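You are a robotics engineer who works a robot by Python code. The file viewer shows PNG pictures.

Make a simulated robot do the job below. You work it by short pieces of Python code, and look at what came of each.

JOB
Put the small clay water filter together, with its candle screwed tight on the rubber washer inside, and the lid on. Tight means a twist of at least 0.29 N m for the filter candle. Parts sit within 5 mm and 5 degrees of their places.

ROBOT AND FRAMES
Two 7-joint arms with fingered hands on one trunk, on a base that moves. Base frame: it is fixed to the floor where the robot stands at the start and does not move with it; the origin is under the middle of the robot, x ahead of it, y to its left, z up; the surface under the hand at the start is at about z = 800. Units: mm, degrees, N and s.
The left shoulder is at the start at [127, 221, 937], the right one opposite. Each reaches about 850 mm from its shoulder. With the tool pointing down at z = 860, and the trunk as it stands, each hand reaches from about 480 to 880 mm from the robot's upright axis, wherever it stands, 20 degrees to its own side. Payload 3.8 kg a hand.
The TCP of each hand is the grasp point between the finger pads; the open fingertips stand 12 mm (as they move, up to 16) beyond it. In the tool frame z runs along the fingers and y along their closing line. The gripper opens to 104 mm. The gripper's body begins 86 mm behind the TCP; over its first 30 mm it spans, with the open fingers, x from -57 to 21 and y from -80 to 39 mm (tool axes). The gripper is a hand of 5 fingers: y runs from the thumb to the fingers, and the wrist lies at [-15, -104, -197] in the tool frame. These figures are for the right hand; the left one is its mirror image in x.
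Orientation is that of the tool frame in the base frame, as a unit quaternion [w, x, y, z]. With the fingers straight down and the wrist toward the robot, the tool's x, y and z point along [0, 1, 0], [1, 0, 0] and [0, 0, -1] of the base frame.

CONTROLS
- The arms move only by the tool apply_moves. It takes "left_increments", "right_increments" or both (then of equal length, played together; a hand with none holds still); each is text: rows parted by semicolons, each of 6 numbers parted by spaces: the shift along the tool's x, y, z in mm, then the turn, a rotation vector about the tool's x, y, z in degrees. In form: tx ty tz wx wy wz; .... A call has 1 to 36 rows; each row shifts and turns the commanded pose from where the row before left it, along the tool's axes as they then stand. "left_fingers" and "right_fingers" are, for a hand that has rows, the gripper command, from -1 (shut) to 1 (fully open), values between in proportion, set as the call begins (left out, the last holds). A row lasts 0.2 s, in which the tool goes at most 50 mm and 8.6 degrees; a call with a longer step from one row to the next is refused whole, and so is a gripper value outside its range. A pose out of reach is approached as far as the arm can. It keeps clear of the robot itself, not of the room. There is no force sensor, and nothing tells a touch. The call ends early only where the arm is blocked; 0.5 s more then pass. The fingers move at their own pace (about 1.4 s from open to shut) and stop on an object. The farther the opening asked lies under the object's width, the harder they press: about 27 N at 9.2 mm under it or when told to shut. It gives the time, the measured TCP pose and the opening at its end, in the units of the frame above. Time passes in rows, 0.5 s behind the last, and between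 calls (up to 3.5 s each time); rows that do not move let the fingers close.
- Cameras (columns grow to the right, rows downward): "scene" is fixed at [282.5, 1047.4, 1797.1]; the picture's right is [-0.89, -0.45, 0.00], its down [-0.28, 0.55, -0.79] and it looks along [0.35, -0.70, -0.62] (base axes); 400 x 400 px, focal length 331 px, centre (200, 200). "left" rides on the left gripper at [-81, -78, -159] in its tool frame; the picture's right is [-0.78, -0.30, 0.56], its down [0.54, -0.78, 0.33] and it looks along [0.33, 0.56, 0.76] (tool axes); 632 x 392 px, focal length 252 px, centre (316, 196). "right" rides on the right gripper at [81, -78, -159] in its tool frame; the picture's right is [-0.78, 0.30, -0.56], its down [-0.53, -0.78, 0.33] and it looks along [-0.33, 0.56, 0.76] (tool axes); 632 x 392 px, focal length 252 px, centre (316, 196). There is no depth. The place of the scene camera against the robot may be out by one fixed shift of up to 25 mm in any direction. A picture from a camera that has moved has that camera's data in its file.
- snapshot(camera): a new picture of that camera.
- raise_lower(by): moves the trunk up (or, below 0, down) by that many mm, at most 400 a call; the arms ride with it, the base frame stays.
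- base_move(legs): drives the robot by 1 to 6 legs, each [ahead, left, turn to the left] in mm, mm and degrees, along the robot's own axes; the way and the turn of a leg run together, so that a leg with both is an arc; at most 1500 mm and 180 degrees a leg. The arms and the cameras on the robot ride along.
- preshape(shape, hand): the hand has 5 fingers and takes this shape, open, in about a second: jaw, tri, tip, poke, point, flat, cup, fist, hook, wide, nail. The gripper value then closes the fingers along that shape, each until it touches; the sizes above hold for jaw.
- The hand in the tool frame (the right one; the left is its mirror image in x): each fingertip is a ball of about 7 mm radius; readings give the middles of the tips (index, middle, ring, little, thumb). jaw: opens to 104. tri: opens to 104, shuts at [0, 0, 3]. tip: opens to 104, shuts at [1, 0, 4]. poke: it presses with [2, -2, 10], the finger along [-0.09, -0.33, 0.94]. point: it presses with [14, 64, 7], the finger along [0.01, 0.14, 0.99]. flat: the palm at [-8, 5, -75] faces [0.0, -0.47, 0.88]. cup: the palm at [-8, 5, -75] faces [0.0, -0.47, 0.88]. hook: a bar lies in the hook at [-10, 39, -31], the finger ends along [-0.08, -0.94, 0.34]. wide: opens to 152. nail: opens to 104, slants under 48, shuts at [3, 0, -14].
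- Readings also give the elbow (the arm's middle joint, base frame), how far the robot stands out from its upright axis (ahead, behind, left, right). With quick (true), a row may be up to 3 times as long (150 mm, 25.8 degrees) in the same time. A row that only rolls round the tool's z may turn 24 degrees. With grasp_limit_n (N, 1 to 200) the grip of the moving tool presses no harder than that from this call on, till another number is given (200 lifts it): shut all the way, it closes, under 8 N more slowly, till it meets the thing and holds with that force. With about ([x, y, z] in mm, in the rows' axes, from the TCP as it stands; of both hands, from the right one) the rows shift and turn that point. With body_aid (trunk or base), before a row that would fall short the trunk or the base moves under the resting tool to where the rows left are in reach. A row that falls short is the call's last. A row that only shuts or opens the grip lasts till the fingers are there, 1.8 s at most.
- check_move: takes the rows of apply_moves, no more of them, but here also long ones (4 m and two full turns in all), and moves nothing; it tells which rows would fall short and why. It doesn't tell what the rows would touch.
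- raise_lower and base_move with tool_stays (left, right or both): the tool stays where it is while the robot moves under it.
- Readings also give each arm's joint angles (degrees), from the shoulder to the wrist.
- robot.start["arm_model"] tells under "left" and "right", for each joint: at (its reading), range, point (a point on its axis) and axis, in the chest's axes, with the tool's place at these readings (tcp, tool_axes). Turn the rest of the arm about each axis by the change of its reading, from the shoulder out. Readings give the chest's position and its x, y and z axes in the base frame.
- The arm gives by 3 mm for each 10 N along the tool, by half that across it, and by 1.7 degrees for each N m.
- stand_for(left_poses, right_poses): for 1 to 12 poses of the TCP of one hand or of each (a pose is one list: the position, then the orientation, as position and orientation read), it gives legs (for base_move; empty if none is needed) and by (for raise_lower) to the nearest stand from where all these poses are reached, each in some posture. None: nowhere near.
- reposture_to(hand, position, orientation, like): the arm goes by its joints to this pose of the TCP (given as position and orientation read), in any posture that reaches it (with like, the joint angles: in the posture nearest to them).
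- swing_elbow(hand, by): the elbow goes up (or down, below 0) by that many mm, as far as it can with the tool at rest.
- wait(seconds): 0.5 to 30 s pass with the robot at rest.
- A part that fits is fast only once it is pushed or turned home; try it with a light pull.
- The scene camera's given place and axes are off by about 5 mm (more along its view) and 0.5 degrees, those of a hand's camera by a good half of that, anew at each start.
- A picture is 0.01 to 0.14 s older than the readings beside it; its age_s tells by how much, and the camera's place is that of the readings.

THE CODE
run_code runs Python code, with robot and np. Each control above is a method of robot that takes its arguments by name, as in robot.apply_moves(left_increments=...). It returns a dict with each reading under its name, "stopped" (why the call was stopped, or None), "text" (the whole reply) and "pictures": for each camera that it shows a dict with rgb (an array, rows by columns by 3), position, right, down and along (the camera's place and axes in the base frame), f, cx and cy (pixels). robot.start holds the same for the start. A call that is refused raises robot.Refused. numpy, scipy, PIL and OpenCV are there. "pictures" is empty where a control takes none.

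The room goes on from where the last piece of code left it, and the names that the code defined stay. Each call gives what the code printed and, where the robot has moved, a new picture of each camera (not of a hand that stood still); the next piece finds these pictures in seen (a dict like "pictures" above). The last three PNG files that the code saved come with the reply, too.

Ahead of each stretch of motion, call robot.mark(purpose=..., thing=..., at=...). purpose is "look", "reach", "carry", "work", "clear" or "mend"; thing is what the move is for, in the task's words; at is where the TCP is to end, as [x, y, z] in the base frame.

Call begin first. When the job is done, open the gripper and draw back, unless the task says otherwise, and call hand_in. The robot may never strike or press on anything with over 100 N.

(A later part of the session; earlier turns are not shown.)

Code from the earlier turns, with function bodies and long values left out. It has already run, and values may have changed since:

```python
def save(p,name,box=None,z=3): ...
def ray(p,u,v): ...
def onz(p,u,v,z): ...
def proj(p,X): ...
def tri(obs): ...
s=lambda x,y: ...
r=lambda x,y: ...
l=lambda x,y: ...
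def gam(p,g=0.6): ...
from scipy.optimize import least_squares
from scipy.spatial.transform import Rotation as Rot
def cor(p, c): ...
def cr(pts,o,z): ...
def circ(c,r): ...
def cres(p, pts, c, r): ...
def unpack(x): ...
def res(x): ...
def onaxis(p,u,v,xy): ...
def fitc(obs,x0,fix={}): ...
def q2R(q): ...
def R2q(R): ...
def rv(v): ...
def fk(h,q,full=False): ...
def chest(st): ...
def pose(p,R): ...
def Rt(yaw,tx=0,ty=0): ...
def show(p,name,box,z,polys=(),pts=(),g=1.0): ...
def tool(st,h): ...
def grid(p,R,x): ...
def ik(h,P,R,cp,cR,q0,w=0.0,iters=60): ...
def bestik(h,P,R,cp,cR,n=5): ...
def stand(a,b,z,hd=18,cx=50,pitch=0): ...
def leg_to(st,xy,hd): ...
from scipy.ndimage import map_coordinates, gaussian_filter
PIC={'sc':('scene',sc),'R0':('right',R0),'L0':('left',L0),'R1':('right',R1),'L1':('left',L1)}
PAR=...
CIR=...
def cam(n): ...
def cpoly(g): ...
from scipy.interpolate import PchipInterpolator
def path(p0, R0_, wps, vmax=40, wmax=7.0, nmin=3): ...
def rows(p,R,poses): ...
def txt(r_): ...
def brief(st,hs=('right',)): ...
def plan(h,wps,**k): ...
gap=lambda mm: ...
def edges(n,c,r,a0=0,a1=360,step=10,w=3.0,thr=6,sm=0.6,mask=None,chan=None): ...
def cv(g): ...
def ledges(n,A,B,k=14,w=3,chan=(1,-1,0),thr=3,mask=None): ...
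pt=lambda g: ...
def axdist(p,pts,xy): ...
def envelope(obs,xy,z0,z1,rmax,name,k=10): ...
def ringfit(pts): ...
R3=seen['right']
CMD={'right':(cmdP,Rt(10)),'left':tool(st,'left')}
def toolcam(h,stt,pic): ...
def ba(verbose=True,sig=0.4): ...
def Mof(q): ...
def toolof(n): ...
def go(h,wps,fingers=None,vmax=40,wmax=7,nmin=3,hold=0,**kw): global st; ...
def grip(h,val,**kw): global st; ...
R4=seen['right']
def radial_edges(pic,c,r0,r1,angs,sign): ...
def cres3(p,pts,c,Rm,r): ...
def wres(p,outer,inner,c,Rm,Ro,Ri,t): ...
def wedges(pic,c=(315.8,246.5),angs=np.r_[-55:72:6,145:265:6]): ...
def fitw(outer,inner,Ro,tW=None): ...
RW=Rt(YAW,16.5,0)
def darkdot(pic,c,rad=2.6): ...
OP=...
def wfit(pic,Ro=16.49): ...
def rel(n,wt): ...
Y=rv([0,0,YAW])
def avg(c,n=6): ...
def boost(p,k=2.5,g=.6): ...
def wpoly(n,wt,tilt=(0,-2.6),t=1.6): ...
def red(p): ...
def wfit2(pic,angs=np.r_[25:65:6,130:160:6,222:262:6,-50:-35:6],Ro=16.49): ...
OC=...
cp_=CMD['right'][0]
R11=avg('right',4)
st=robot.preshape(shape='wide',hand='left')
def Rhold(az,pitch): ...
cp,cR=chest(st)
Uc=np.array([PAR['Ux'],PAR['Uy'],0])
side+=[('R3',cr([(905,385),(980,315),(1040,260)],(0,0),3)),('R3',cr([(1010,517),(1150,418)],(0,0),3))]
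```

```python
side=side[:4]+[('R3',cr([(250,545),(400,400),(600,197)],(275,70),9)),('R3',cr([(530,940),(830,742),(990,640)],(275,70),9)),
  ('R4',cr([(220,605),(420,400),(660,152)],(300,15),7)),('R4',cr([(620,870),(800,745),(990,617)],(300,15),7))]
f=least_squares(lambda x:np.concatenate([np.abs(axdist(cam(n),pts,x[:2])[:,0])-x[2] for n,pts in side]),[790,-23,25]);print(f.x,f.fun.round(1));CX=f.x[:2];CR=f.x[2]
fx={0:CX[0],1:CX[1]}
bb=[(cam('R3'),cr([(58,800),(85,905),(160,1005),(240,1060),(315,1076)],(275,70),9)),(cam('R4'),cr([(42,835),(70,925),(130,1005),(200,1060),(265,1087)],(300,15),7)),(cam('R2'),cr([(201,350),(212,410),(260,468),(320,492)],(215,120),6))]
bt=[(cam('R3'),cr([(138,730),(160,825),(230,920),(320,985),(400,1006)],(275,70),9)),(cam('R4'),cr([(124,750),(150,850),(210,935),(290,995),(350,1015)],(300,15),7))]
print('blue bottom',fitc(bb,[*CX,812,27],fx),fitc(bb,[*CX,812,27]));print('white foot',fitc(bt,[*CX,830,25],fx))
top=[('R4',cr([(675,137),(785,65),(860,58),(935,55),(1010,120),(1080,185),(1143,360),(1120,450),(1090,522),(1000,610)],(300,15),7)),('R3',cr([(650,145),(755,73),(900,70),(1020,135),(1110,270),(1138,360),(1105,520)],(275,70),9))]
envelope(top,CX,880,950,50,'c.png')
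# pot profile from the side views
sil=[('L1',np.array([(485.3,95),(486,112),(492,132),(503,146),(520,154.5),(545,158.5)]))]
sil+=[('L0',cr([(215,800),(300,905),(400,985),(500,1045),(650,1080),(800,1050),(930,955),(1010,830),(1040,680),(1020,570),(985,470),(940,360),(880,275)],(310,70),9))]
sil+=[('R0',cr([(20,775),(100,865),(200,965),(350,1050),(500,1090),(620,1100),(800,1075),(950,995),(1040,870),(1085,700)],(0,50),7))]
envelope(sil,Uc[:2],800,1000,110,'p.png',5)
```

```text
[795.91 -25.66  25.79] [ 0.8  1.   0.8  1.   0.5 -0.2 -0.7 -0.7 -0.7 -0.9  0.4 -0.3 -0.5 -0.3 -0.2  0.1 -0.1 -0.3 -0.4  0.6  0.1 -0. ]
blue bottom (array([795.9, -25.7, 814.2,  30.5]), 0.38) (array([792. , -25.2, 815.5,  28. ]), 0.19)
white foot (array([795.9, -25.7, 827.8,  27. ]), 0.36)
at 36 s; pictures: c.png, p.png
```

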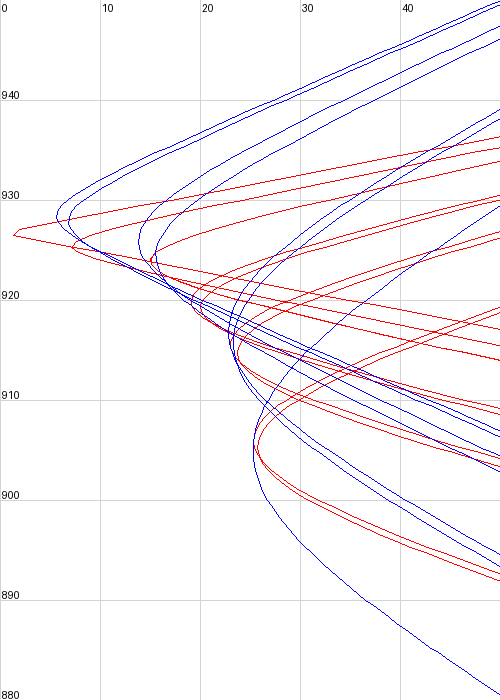

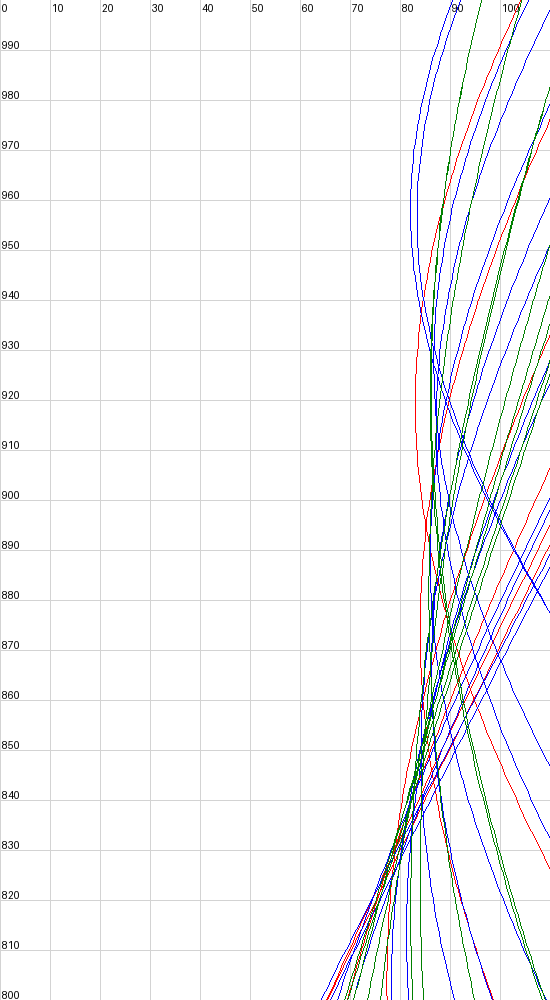

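```python
def path_n(p0,R0_,wps,n):
    Ps=np.array([p0]+[np.array(w[0],float) for w in wps]);Rs=[R0_]+[w[1] for w in wps]
    rvs=[Rot.from_matrix(Rs[i].T@Rs[i+1]).as_rotvec() for i in range(len(wps))]
    seg=[max(np.linalg.norm(Ps[i+1]-Ps[i])/40,np.degrees(np.linalg.norm(rvs[i]))/7,1e-3) for i in range(len(wps))]
    T=np.r_[0,np.cumsum(seg)];sp=PchipInterpolator(T,Ps)
    w=np.minimum(1,np.minimum(np.arange(n)+1,n-np.arange(n))/3.);out=[]
    for t in np.cumsum(w)/w.sum()*T[-1]:
        i=max(0,min(len(wps)-1,np.searchsorted(T,t-1e-9)-1))
        out.append((sp(min(t,T[-1])),Rs[i]@Rot.from_rotvec(rvs[i]*(t-T[i])/seg[i]).as_matrix()))
    return out
def go2(W_,fingers={},vmax=40,wmax=7,nmin=3,only=False,**kw):
    global st
    n=max(len(path(*CMD[h],W_[h],vmax=vmax,wmax=wmax,nmin=nmin)) for h in W_)
    a={h+'_increments':txt(rows(*CMD[h],path_n(*CMD[h],W_[h],n))) for h in W_}
    c=robot.check_move(**a)
    if only: print(n,c['text']);return
    if not c['text'].startswith('every row is in reach'): raise Exception(c['text'])
    for h in fingers:a[h+'_fingers']=fingers[h]
    st=robot.apply_moves(**a,**kw)
    for h in W_:CMD[h]=(np.array(W_[h][-1][0],float),W_[h][-1][1])
    brief(st,tuple(W_));print({h:CMD[h][0] for h in W_})
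CMD['left']=((CMD['left'][0]+np.array(st['left_position'])+[410.9,523.5,1152.8])/3,Rt(17.75))
AZ=117;RH=Rhold(AZ,12)
def holdP(dist,z=900): return Uc+[0,0,z]-RH[:,2]*dist
W_={'right':[([662,215,1025],Rt(40,11)),([765,35,1015],Rt(52,2)),([793,-25,968],Rt(55))],
    'left':[([500,470,1040],CMD['left'][1]@Rot.from_rotvec(Rot.from_matrix(CMD['left'][1].T@RH).as_rotvec()*.6).as_matrix()),(holdP(125),RH)]}
robot.mark(purpose="reach",thing="filter candle, and the upper pot to hold it",at=[793,-25,902])
go2(W_)
```

```text
Traceback (most recent call last):
  File "code45", line 29, in <module>
    go2(W_)
    ~~~^^^^
  File "code45", line 18, in go2
    if not c['text'].startswith('every row is in reach'): raise Exception(c['text'])
                                                          ^^^^^^^^^^^^^^^^^^^^^^^^^^
Exception: right hand would fall short: row 10, 11, 12, 13, 14 (row 10: joint 7 at its end (1 is at the shoulder); short by 29.0 mm and 3.0 degrees; another posture of the arm reaches the last pose; with body_aid the robot looks for a place from which the rows are in reach)
left fingertips at the last pose, as now bent (base frame): [[650.0, 422.0, 935.0], [648.0, 423.0, 918.0], [646.0, 430.0, 902.0], [629.0, 448.0, 889.0], [502.0, 350.0, 929.0]]
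right fingertips at the last pose, as now bent (base frame): [[808.0, -1.0, 982.0], [797.0, -33.0, 1015.0], [809.0, -45.0, 1023.0], [817.0, -53.0, 1030.0], [774.0, -49.0, 983.0]]
at 36 s; pictures: scene
```

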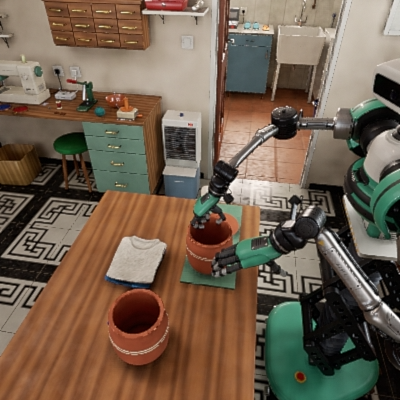

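```python
cp,cR=chest(st);qa=np.array(st['right_joint angles']);qb=qa.copy();qb[4]+=180;qb[5]*=-1;qb[6]+=180
for name,q0 in(('now',qa),('flipped',qb)):
  for pn,P in(('pot',np.r_[Uc[:2],922]),('candle',np.array([793,-25,902.]))):
    print(name,pn)
    qs=ik('right',P,Rt(20),cp,cR,q0,0.1,150)[0]
    for sg in(1,-1):
        q=qs.copy();o=[]
        for yaw in range(20,20+sg*170,sg*20):
            q,e_,m,el=ik('right',P,Rt(yaw),cp,cR,q,0.1,80);o.append((yaw,round(m) if e_<3 else None))
            if e_>3:break
            last=(yaw,q.round(),el.round())
        print('  ',o,last)
for yaw in(25,35):
    W_['right']=[([662,215,1025],Rt(33,11)),([765,35,1015],Rt(yaw,2)),([793,-25,968],Rt(yaw))];go2(W_,only=True)
```

```text
now pot
   [(20, 25), (40, 28), (60, 28), (80, None)] (60, array([  83.,   24., -111.,   84., -118.,   32., -144.]), array([ 518., -120., 1258.]))
   [(20, 25), (0, 32), (-20, 24), (-40, 16), (-60, 7), (-80, None)] (-60, array([  77.,  -16., -111.,   36., -111.,   95.,  -45.]), array([ 447.,   66., 1233.]))
now candle
   [(20, 36), (40, None)] (20, array([  71.,   54.,  -96.,   79., -125.,   35., -136.]), array([ 471., -267., 1236.]))
   [(20, 36), (0, 25), (-20, 25), (-40, 33), (-60, 35), (-80, 28), (-100, None)] (-80, array([  77.,   19., -108.,   41., -113.,   87.,  -52.]), array([ 512.,  -96., 1231.]))
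flipped pot
   [(20, 38), (40, 43), (60, 45), (80, 43), (100, 38), (120, 31), (140, 9), (160, None)] (140, array([  68.,  -11.,  -42.,   11.,   71.,  -87., -109.]), array([ 463.,   37., 1219.]))
   [(20, 38), (0, 28), (-20, 18), (-40, 11), (-60, 5), (-80, None)] (-60, array([  56.,  -18.,  -55.,   36.,    4., -106.,  120.]), array([ 413.,   64., 1167.]))
flipped candle
   [(20, 65), (40, 67), (60, 57), (80, 41), (100, None)] (80, array([ 49.,  31., -31.,  43.,  79., -71., -75.]), array([ 470., -186., 1154.]))
   [(20, 65), (0, 55), (-20, 41), (-40, 29), (-60, 21), (-80, 17), (-100, None)] (-80, array([ 50.,   5., -19.,  41., -18., -98., 104.]), array([ 462.,  -59., 1138.]))
14 every row is in reach
left fingertips at the last pose, as now bent (base frame): [[650.0, 422.0, 935.0], [648.0, 423.0, 918.0], [646.0, 430.0, 902.0], [629.0, 448.0, 889.0], [502.0, 350.0, 929.0]]
right fingertips at the last pose, as now bent (base frame): [[818.0, -12.0, 982.0], [792.0, -35.0, 1015.0], [796.0, -51.0, 1023.0], [799.0, -62.0, 1030.0], [765.0, -37.0, 983.0]]
14 every row is in reach
left fingertips at the last pose, as now bent (base frame): [[650.0, 422.0, 935.0], [648.0, 423.0, 918.0], [646.0, 430.0, 902.0], [629.0, 448.0, 889.0], [502.0, 350.0, 929.0]]
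right fingertips at the last pose, as now bent (base frame): [[815.0, -7.0, 982.0], [794.0, -35.0, 1015.0], [801.0, -49.0, 1023.0], [805.0, -60.0, 1030.0], [767.0, -41.0, 983.0]]
at 36 s; pictures: scene
```

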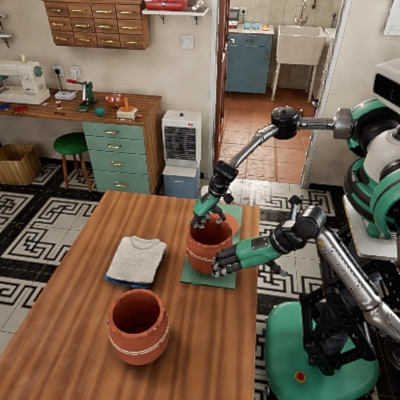

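```python
HP=np.array([[0,45,-20],[0,-55,-20],[0,31,-8],[0,-31,-8],[-50,30,-50],[81,-78,-159],[-15,-104,-197],[0,40,-80.]])
def swing(h,q0,q1):
    for s_ in np.linspace(0,1,9):
        P,RR=fk(h,q0+(q1-q0)*s_);P=cp+cR@P;RR=cR@RR;print(round(s_,2),P.round(),'lowest',(P+HP@RR.T)[:,2].min().round())
for A_,RA in(([660,215,1060],Rt(35,12)),):
    q0=ik('right',A_,RA,cp,cR,qa,0.0,100)[0];q1=ik('right',[793,-25,1000],Rt(55),cp,cR,qb,0.1,150)[0];print(q0.round(),q1.round());swing('right',q0,q1)
q1b=ik('right',[793,-25,1000],Rt(55),cp,cR,[70,45,-70,70,90,-45,0],0.0,150)[0];print(q1b.round());swing('right',q0,q1b)
```

```text
[  89.   29.  -92.   89. -110.   69. -133.] [ 49.  50. -43.  75.  78. -61. -28.]
0.0 [ 660.  215. 1060.] lowest 1061.0
0.12 [ 613.  289. 1102.] lowest 1097.0
0.25 [ 631.  329. 1194.] lowest 1142.0
0.38 [ 716.  309. 1276.] lowest 1207.0
0.5 [ 828.  231. 1297.] lowest 1215.0
0.62 [ 912.  126. 1241.] lowest 1159.0
0.75 [ 930.   34. 1140.] lowest 1115.0
0.88 [ 881.  -15. 1044.] lowest 1050.0
1.0 [ 793.  -25. 1000.] lowest 1008.0
[ 65.  56. -71.  75.  93. -50. -27.]
0.0 [ 660.  215. 1060.] lowest 1061.0
0.12 [ 614.  274. 1089.] lowest 1083.0
0.25 [ 628.  311. 1166.] lowest 1118.0
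0.38 [ 708.  300. 1238.] lowest 1174.0
0.5 [ 815.  235. 1259.] lowest 1182.0
0.62 [ 899.  138. 1214.] lowest 1148.0
0.75 [ 920.   45. 1126.] lowest 1109.0
0.88 [ 876.  -11. 1040.] lowest 1046.0
1.0 [ 793.  -25. 1000.] lowest 1008.0
at 36 s; pictures: none, as the robot has not moved
```

```python
W_['right']=[([665,205,1065],Rt(35,12))]
robot.mark(purpose="reach",thing="upper pot (to hold it) and filter candle",at=[float(v) for v in holdP(33)])
go2(W_)
L2=robot.snapshot(camera='left')['pictures']['left'];PIC['L2']=('left',L2);stL2=st
robot.mark(purpose="reach",thing="filter candle",at=[793,-25,902])
st=robot.reposture_to(hand='right',position=[793.,-25.,990.],orientation=R2q(Rt(55)),like=[float(v) for v in q1b]);brief(st)
CMD['right']=(np.array([793.,-25,990]),Rt(55))
```

```text
t 39.0 stopped None
right [ 663.9  204.1 1064.8] y [ 0.8   0.56 -0.21] z [-0.17 -0.12 -0.98] gap 44.3 q [88.7, 31.0, -91.8, 89.8, -109.3, 68.8, -134.7] elbow [521.4, -156.7, 1297.4]
  tips [[2.2, 29.2, -13.9], [-9.4, -3.7, -47.2], [-25.1, -6.7, -55.0], [-35.6, -9.2, -62.2], [0.8, -30.8, -14.7]]
left [581.4 374.8 927.1] y [0.89 0.45 0.  ] z [ 0.44 -0.87 -0.21] gap 151.9 q [1.5, 11.4, 3.4, 81.2, 95.4, -47.6, -8.7] elbow [105.4, 372.1, 1023.1]
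  tips [[-6.0, 82.1, -15.1], [11.3, 82.9, -12.8], [28.6, 82.3, -17.8], [44.8, 76.7, -36.2], [0.5, -83.9, -14.6]]
{'right': array([ 665.,  205., 1065.]), 'left': array([582.14, 374.46, 925.99])}
t 43.6 stopped None
right [792.9 -25.7 989.4] y [ 0.57  0.82 -0.  ] z [-0.  0. -1.] gap 44.3 q [63.3, 55.4, -69.1, 73.8, 92.3, -49.6, -27.7] elbow [458.3, -281.0, 1230.4]
  tips [[2.2, 29.2, -13.9], [-9.4, -3.7, -47.2], [-25.1, -6.7, -55.0], [-35.6, -9.2, -62.2], [0.8, -30.8, -14.7]]
at 44 s; pictures: scene, right, left
```

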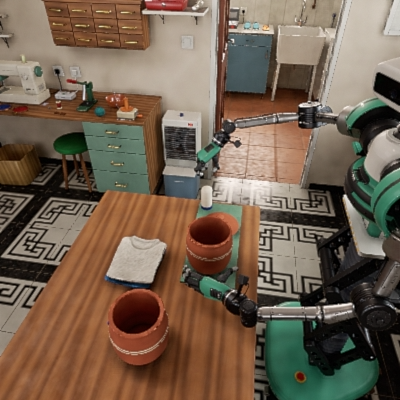

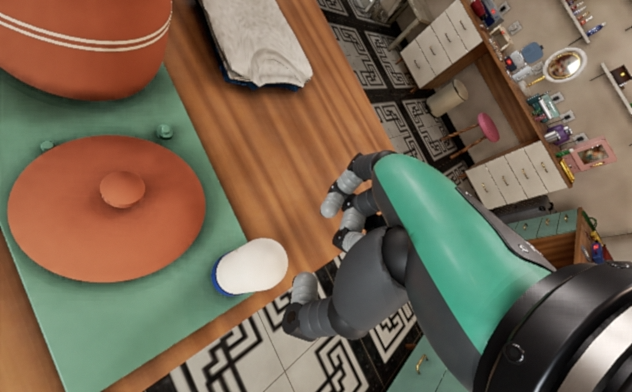

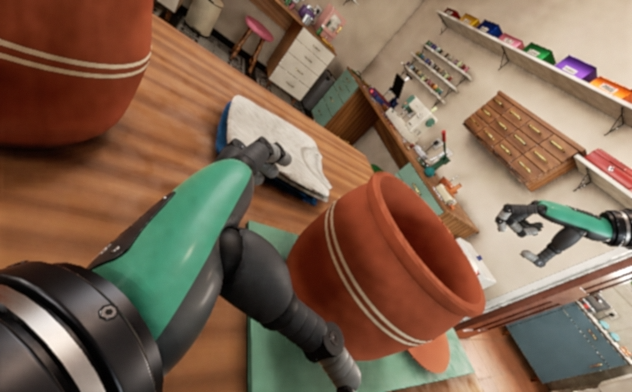

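```python
R12=seen['right'];st12=st;PIC['R12']=('right',R12);L2=seen['left'];PIC['L2']=('left',L2)
show(cam('R12'),'r.png',(200,225,300,310),11,[(circ([793,-25,z],r_),'red') for z,r_ in((814,28),(906,25.3))])
show(cam('L2'),'l.png',(270,160,500,392),5,[(cpoly(g),'cyan') for g in('Uo','Ui')]+[(circ([*Uc[:2],920],86),'yellow')],g=.8)
show(cam('R12'),'r2.png',(0,0,260,392),3,[(cpoly(g),'cyan') for g in('lid',)]+[(circ([*Uc[:2],920],86),'yellow')],[(pt(g),'yellow') for g in('pin','peg','knob','c1')],g=.8)
```

```text
at 44 s; pictures: r.png, l.png, r2.png
```

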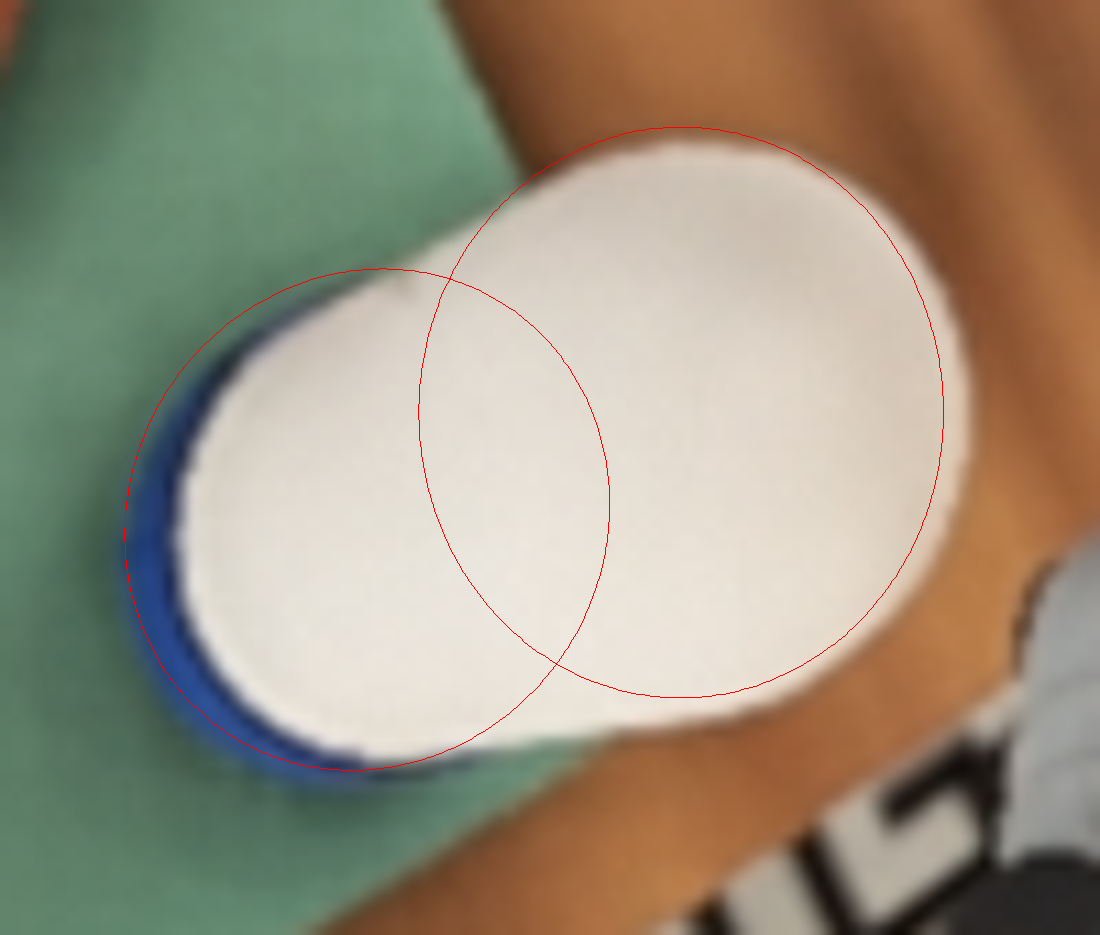

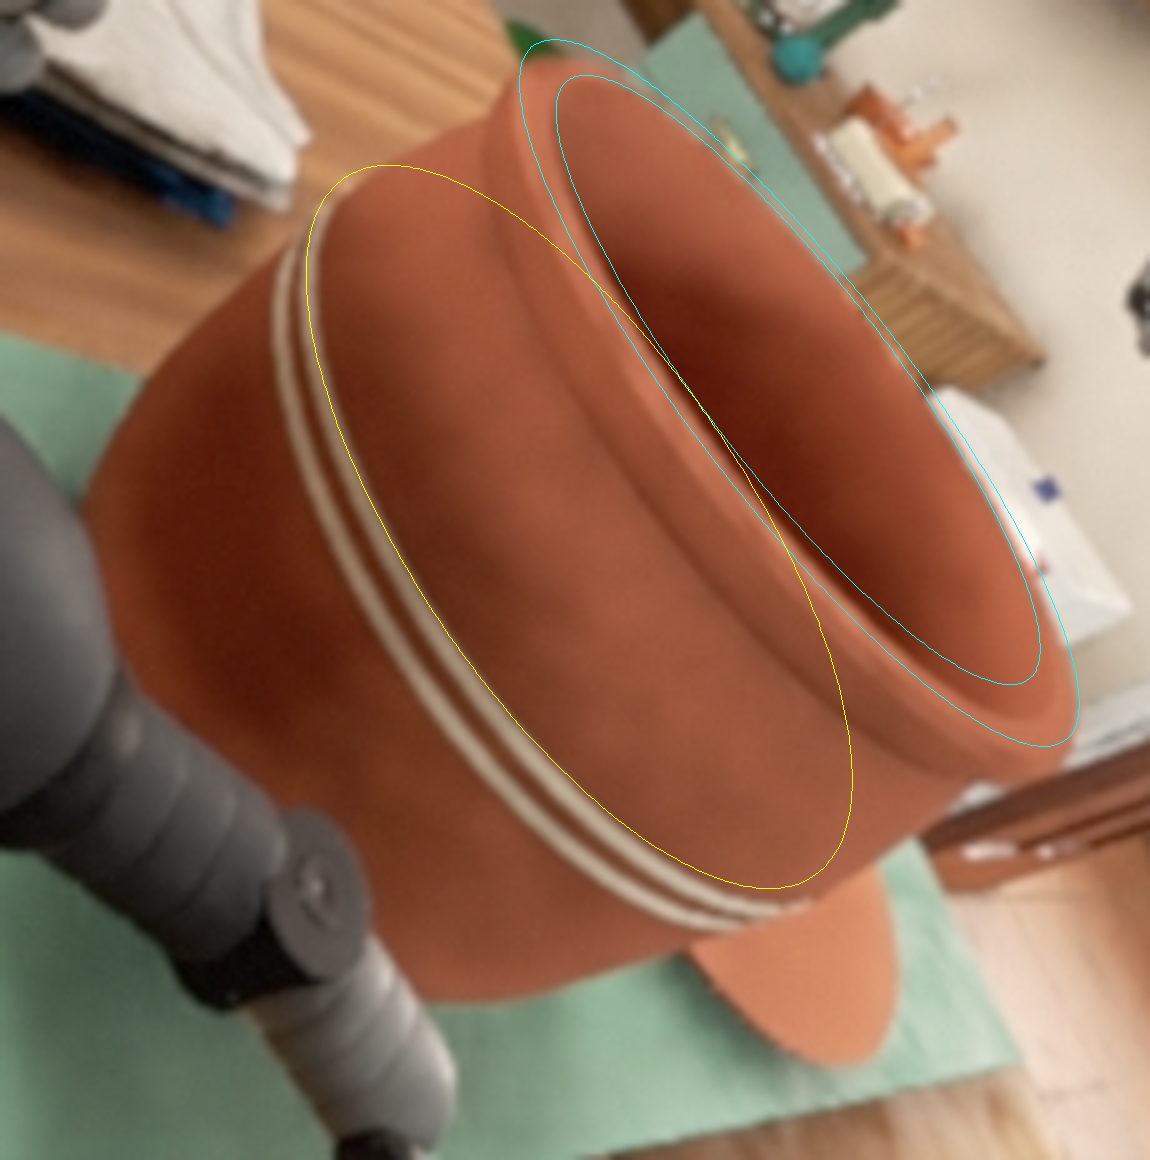

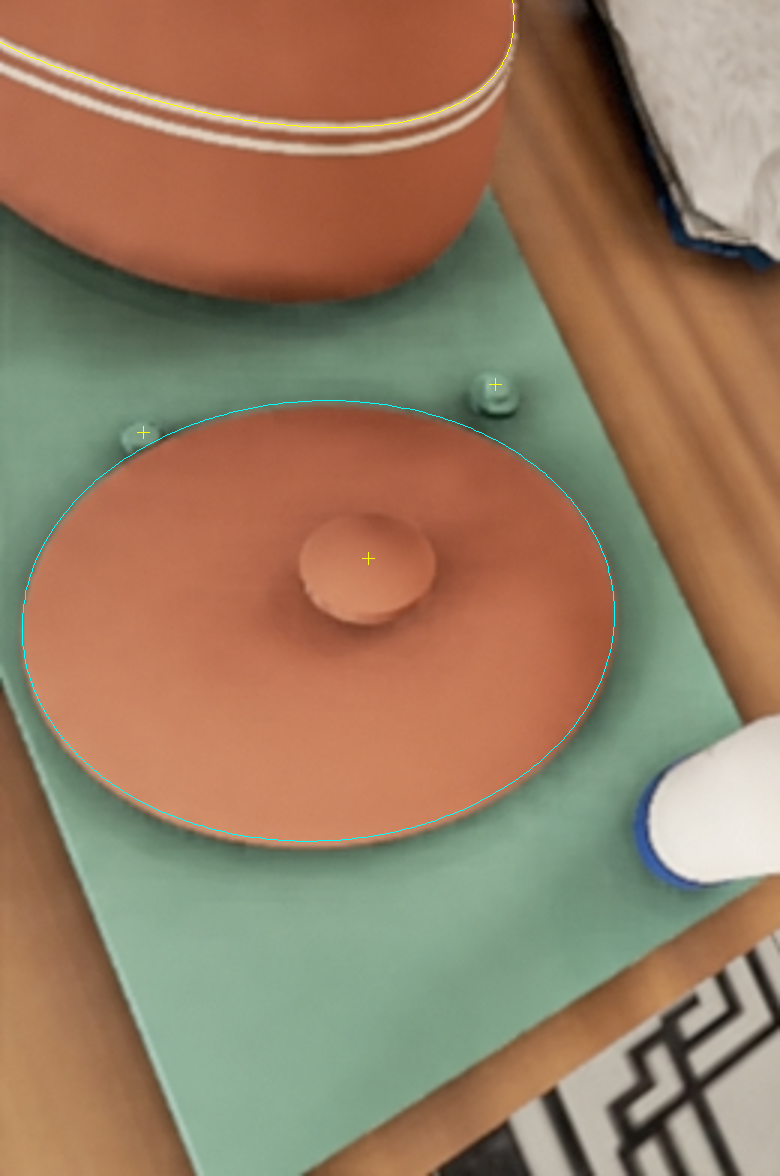

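```python
def ridge(n,c,r,step=6,w=3.0,mask=None,thr=25):
    p=cam(n);im=gaussian_filter(PIC[n][1]['rgb'][...,2].astype(float),0.5);out=[];ts=np.arange(-w,w+.01,.1)
    for a in np.radians(np.arange(0,360,step)):
        X=lambda a:np.array([c[0]+r*np.cos(a),c[1]+r*np.sin(a),c[2]])
        v=p['position']-X(a);v/=np.linalg.norm(v)
        if v[0]*np.cos(a)+v[1]*np.sin(a)<0.3:continue
        u=proj(p,X(a));t=proj(p,X(a+.01))-u;t/=np.linalg.norm(t);nn=np.array([t[1],-t[0]])
        if not(4<u[0]<im.shape[1]-4 and 4<u[1]<im.shape[0]-4) or (mask and not mask(u)):continue
        pr=np.mean([map_coordinates(im,(u+k*t+ts[:,None]*nn-.5).T[::-1],order=3) for k in(-1,0,1)],0);i=pr.argmax()
        if 1<i<len(ts)-2 and pr[i]-pr.min()>thr:out.append(u+ts[i]*nn)
    return np.array(out)
PAR.update(stz=920,str=86,Cx=792,Cy=-26,Cbz=814,Cbr=28,Cwz=829,Cwr=25.5,kr=17,kz=866)
CIR.update(st=('Ux','Uy','stz','str'),cb=('Cx','Cy','Cbz','Cbr'),cw=('Cx','Cy','Cwz','Cwr'))
o2=(270,160)
OC+=[['L2','st',cr([(312,262),(325,380),(372,505),(450,640),(560,780),(660,865),(750,908)],o2,5)],['R12','st',ridge('R12',*cv('st'),w=2.5)],
 ['L2','Ui',cr([(575,240),(640,345),(720,440),(800,532),(900,630)],o2,5)],
 ['L2','Uo',cr([(640,102),(750,185),(850,292),(935,410),(1010,530),(1060,640)],o2,5)],
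 ['R12','lid',edges('R12',*cv('lid'),step=12,w=3,chan=(1,-1,0))],
 ['R12','cb',cr([(165,420),(128,530),(140,640),(200,735),(290,785),(350,793)],(200,225),11)],
 ['R12','cw',cr([(215,410),(180,500),(185,600),(230,695),(310,750),(380,765)],(200,225),11)]]
OC+=[[n,'cb',b[1]] for n,b in zip(('R3','R4','R2'),bb)]+[[n,'cw',b[1]] for n,b in zip(('R3','R4'),bt)]
OP+=[['R12','pin',(495/3,388/3)],['R12','peg',(142/3,434/3)]]
del PAR['kr'],PAR['kz']
ba()
side=side+[('R12',cr([(330,300),(430,245),(540,182)],(200,225),11)),('R12',cr([(480,752),(560,741),(680,728)],(200,225),11))]
f=least_squares(lambda x:np.concatenate([np.abs(axdist(cam(n),pts,x[:2])[:,0])-x[2] for n,pts in side]),[790,-23,25]);print(f.x,f.fun.round(1));CX=f.x[:2];CR=f.x[2]
print('tool R',toolof('R12')[0],CMD['right'][0]);pl,Rl=toolof('L2');print('pot in left tool',Rl.T@(np.array([PAR['Ux'],PAR['Uy'],900])-pl))
sil=[('L2',cr([(85,500),(110,430),(150,370),(220,305),(290,240),(380,168),(470,125),(495,100),(520,66)],o2,5)),('L2',cr([(440,1002),(520,995),(600,975),(690,945),(800,903),(880,857),(950,805),(975,783),(1030,778),(1072,745)],o2,5))]
for n,pts in sil:print(axdist(cam(n),pts,[PAR['Ux'],PAR['Uy']]).T.round(1))
```

```text
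Ux 638.6±0.8, Uy 264.5±0.6, Uz 972.7±1.1, Uro 80.6±0.3, Uri 70.4±0.2, seatz 824.5±1.4, seatr 18.1±0.1, studz 841.8±1.5, Ldx 681.7±0.9, Ldy 68.1±0.7, Ldz 821.7±1.3, Ldr 82.3±0.3, Wx 703.6±1.0, Wy -59.9±0.8, Wz 813.1±1.5, Wr 17.1±0.1, Lx 681.4±1.4, Ly 654.4±1.6, Lz 965.2±1.9, Lro 78.0±0.5, Lri 66.3±0.5, matz 806.2±2.0, c1x 647.7±1.0, c1y -113.3±1.3, c2x 501.3±1.6, c2y 336.0±1.4, c3x 692.7±1.5, c3y 397.7±1.2, pegx 619.5±0.9, pegy 132.5±0.8, pegz 817.7±1.5, knz 865.0±1.9, frz 823.9±1.6, frr 55.6±0.3, pinx 723.8±1.0, piny 166.0±1.1, pinz 822.4±1.7, stz 921.0±1.1, str 87.0±0.6, Cx 793.5±1.1, Cy -26.5±0.8, Cbz 813.1±1.4, Cbr 28.0±0.4, Cwz 828.2±1.3, Cwr 26.0±0.4
{'scene': array([ 0.01, -0.48, -0.02,  8.35,  7.45, -6.86]), 'right': array([ 0.39,  0.21,  0.04,  2.08, -1.09,  5.97]), 'left': array([ 0.27,  0.01,  0.31,  2.86,  0.3 , -5.02])}
[('R1', 'Li', 1.2), ('L2', 'Ui', 4.5), ('L2', 'Uo', 1.9)]
[793.6  -26.25  25.47] [ 0.9  1.1  0.9  0.6  0.1 -0.6 -0.2 -0.1 -1.  -1.2  0.  -0.7 -0.9 -0.2 -0.   0.3 -0.6 -0.9 -0.9  0.9  0.4  0.3  0.5  0.4  0.6  0.1  0.   0.2]
tool R [792.67 -25.92 990.65] [793. -25. 990.]
pot in left tool [  2.38  -0.81 126.05]
[[-69.2 -79.4 -84.5 -85.3 -86.  -84.9 -79.1 -79.7 -81.8]
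 [796.9 821.8 846.  875.3 902.2 931.5 953.4 961.3 970.4]]
[[ 79.2  83.4  85.2  85.8  85.8  83.7  80.3  78.7  81.   78.8]
 [827.4 849.9 871.1 893.5 918.6 936.6 952.3 958.1 966.9 975.8]]
at 44 s; pictures: none, as the robot has not moved
```

```python
OC=[o for o in OC if not(o[0]=='L2' and o[1]=='Ui')]
robot.mark(purpose="reach",thing="filter candle, and the upper pot to hold it",at=[793.6,-26.3,901])
st=robot.preshape(shape='tri',hand='right');print(st['right_fingertips'],st['right_finger_gap'])
```

```text
[[7.3, 57.6, 3.8], [-8.7, 55.9, 5.1], [-25.1, -6.7, -55.0], [-35.6, -9.2, -62.2], [1.5, -57.7, 2.2]] 97.6
at 45 s; pictures: scene, right
```

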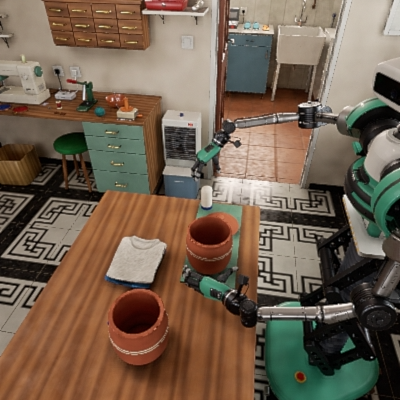

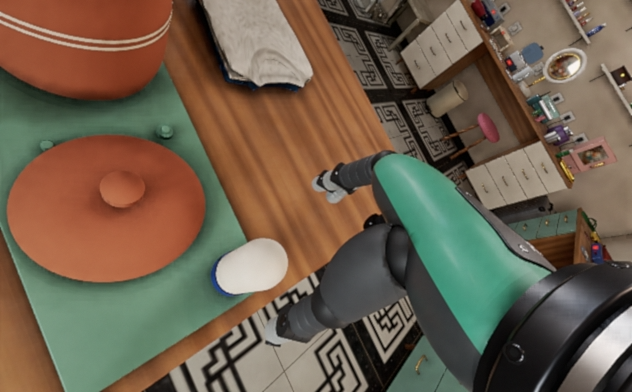

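```python
Uc=np.array([PAR['Ux'],PAR['Uy'],0])
dR=CMD['right'][0]-toolof('R12')[0]
PR=np.array([793.6,-26.3,901])+dR*[.5,.5,.5]-Rt(55)@np.array([-.3,.3,0])
pl,Rl=toolof('L2');dL=CMD['left'][0]-pl;print(dL)
go2({'right':[(PR+[0,0,50],Rt(55)),(PR,Rt(55))],'left':[(holdP(33.5)+dL*.7,RH)]},fingers={'right':gap(66)},vmax=17)
R13=robot.snapshot(camera='right')['pictures']['right'];PIC['R13']=('right',R13);st13=st
L3p=robot.snapshot(camera='left')['pictures']['left'];PIC['L3']=('left',L3p)
p,R=toolof('R13')
show(cam('R13'),'r.png',(220,160,380,340),6,[(circ([793.6,-26.3,z],r_),'red') for z,r_ in((813,28),(897,25.4))],[(p+R@np.array(t),'cyan') for t in st['right_fingertips']],g=.8)
```

```text
[-0.84  0.35 -2.13]
t 48.8 stopped None
right [793.9 -27.3 901. ] y [0.58 0.82 0.  ] z [ 0.  0. -1.] gap 67.2 q [55.7, 48.7, -68.9, 63.0, 94.7, -42.2, -37.1] elbow [460.5, -253.3, 1195.1]
  tips [[8.6, 39.7, 4.0], [-9.7, 38.9, 4.6], [-25.1, -6.7, -55.0], [-35.6, -9.2, -62.2], [-0.7, -41.4, 3.1]]
left [623.1 295.8 905.5] y [0.89 0.45 0.  ] z [ 0.44 -0.87 -0.21] gap 151.9 q [6.4, 12.4, -13.9, 75.5, 104.2, -32.6, -14.3] elbow [128.9, 374.6, 1024.4]
  tips [[-6.0, 82.1, -15.1], [11.3, 82.9, -12.8], [28.6, 82.3, -17.8], [44.8, 76.7, -36.2], [0.5, -83.9, -14.6]]
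{'right': array([793.35, -25.92, 900.68]), 'left': array([623.17, 293.98, 905.48])}
at 49 s; pictures: scene, right, left, r.png
```

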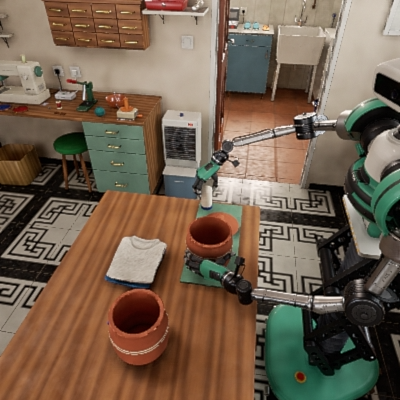

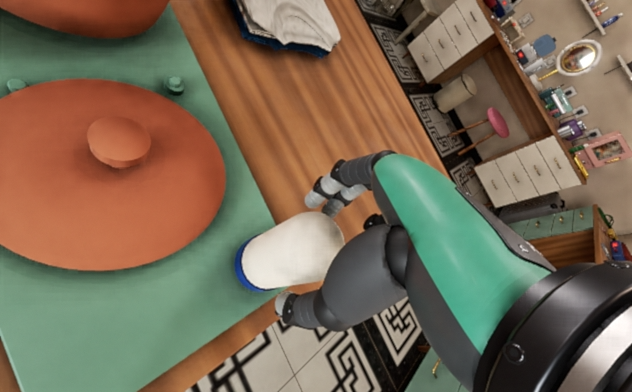

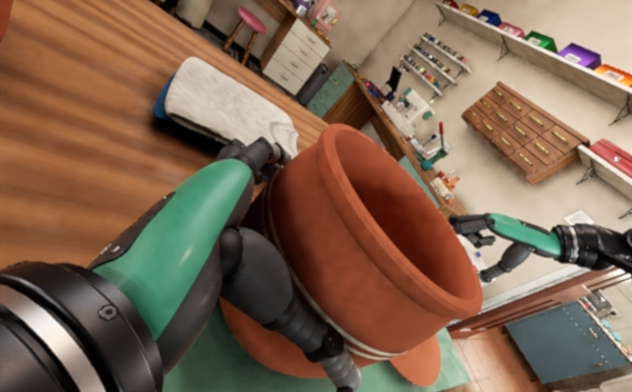

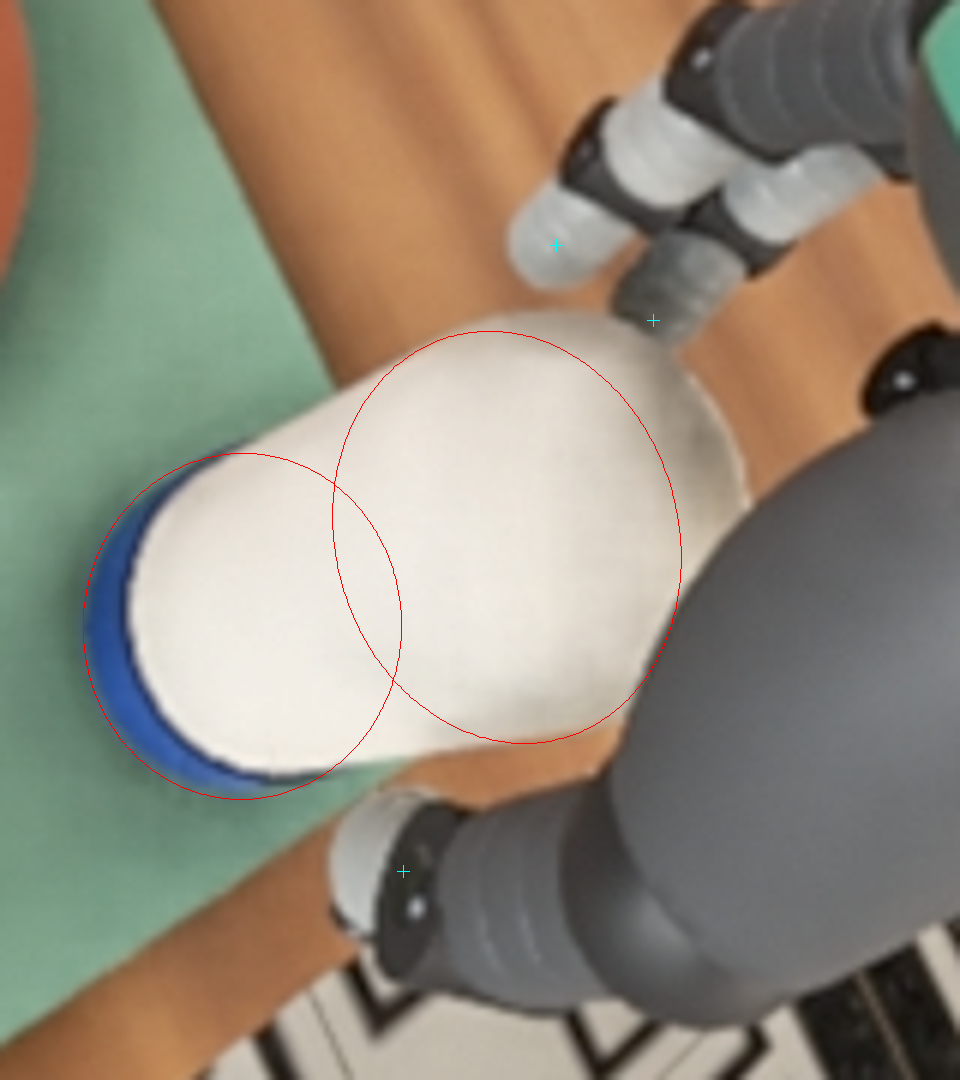

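```python
st=robot.apply_moves(left_increments='0 0 0 0 0 0',right_increments='0 0 0 0 0 0',left_fingers=-1,right_fingers=-1,grasp_limit_n=18);brief(st,('left','right'))
```

```text
t 50.5 stopped None
left [622.4 295.7 904.6] y [0.89 0.46 0.  ] z [ 0.45 -0.87 -0.21] gap 146.4 q [6.3, 12.3, -13.8, 75.7, 104.1, -32.3, -14.2] elbow [128.1, 373.2, 1024.6]
  tips [[-5.4, 77.9, -10.1], [10.7, 77.6, -9.4], [28.1, 73.9, -9.4], [42.9, 65.9, -26.3], [0.0, -83.5, -14.6]]
right [794.1 -27.5 901.1] y [0.58 0.82 0.  ] z [ 0.  0. -1.] gap 41.9 q [55.7, 48.7, -68.9, 63.0, 94.6, -42.2, -37.1] elbow [460.5, -253.3, 1195.1]
  tips [[8.0, 27.0, 3.6], [-9.3, 26.8, 3.3], [-24.4, -6.9, -59.8], [-35.5, -8.1, -65.7], [-0.2, -30.7, 3.1]]
at 50 s; pictures: scene, right, left
```

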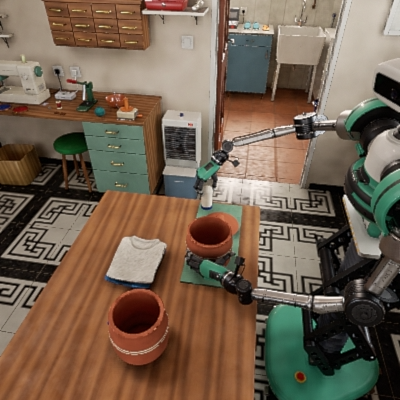

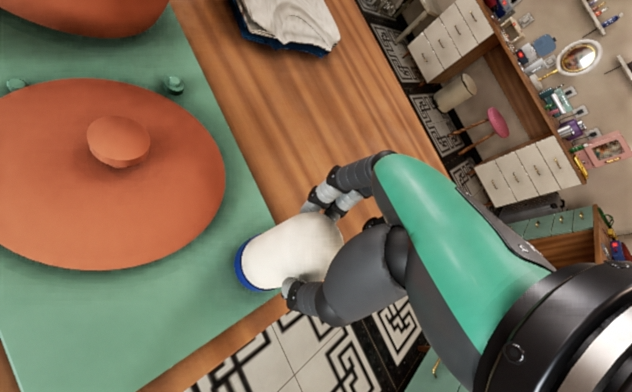

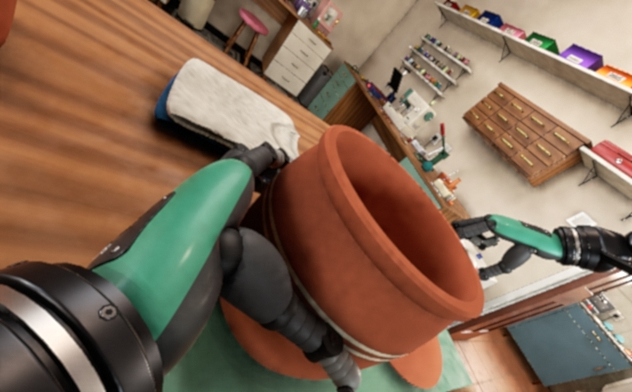

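```python
cp_=CMD['right'][0];Y0=112
robot.mark(purpose="carry",thing="filter candle",at=[float(Uc[0]),float(Uc[1]),922])
go('right',[(cp_+[0,0,45],Rt(56)),([770,40,1030],Rt(68)),([700,165,1092],Rt(92)),([Uc[0]+6,Uc[1]-12,1092],Rt(Y0-2)),([Uc[0],Uc[1],1078],Rt(Y0))],vmax=34)
R14=avg('right',3);PIC['R14']=('right',R14);st14=st
L4=avg('left',3);PIC['L4']=('left',L4)
p,R=toolof('R14');print(p)
def cpol(p,R,off=(0,0),zs=((88,28),(73,26),(-4,25.4))): return [(p+circ([off[0],off[1],z],r_)@R.T,'yellow') for z,r_ in zs]
show(cam('R14'),'r.png',(160,160,380,360),5,cpol(p,R)+[(cpoly(g),'cyan') for g in('seat','Ui','Uo')],[(pt('stud'),'cyan')],g=.8)
show(cam('L4'),'l.png',(300,0,632,340),3.5,cpol(p,R)+[(cpoly(g),'cyan') for g in('Ui','Uo','st')],g=.8)
```

```text
t 54.1 stopped None
right [ 638.5  266.3 1078.9] y [-0.38  0.93  0.01] z [-0.    0.01 -1.  ] gap 40.6 q [75.1, 19.7, -69.6, 67.7, 99.5, -73.9, -52.6] elbow [513.8, -101.4, 1243.6]
  tips [[8.0, 27.0, 3.6], [-8.0, 27.2, 3.1], [-24.7, -4.3, -65.4], [-37.0, -6.1, -69.9], [-0.2, -30.7, 3.1]]
  cmd [ 638.63  264.53 1078.  ]
spread [0. 0. 0.] 5.756873178108415
spread [0. 0. 0.] 2.27099986089501
[ 637.71  265.86 1079.08]
at 54 s; pictures: scene, right, r.png, l.png
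```

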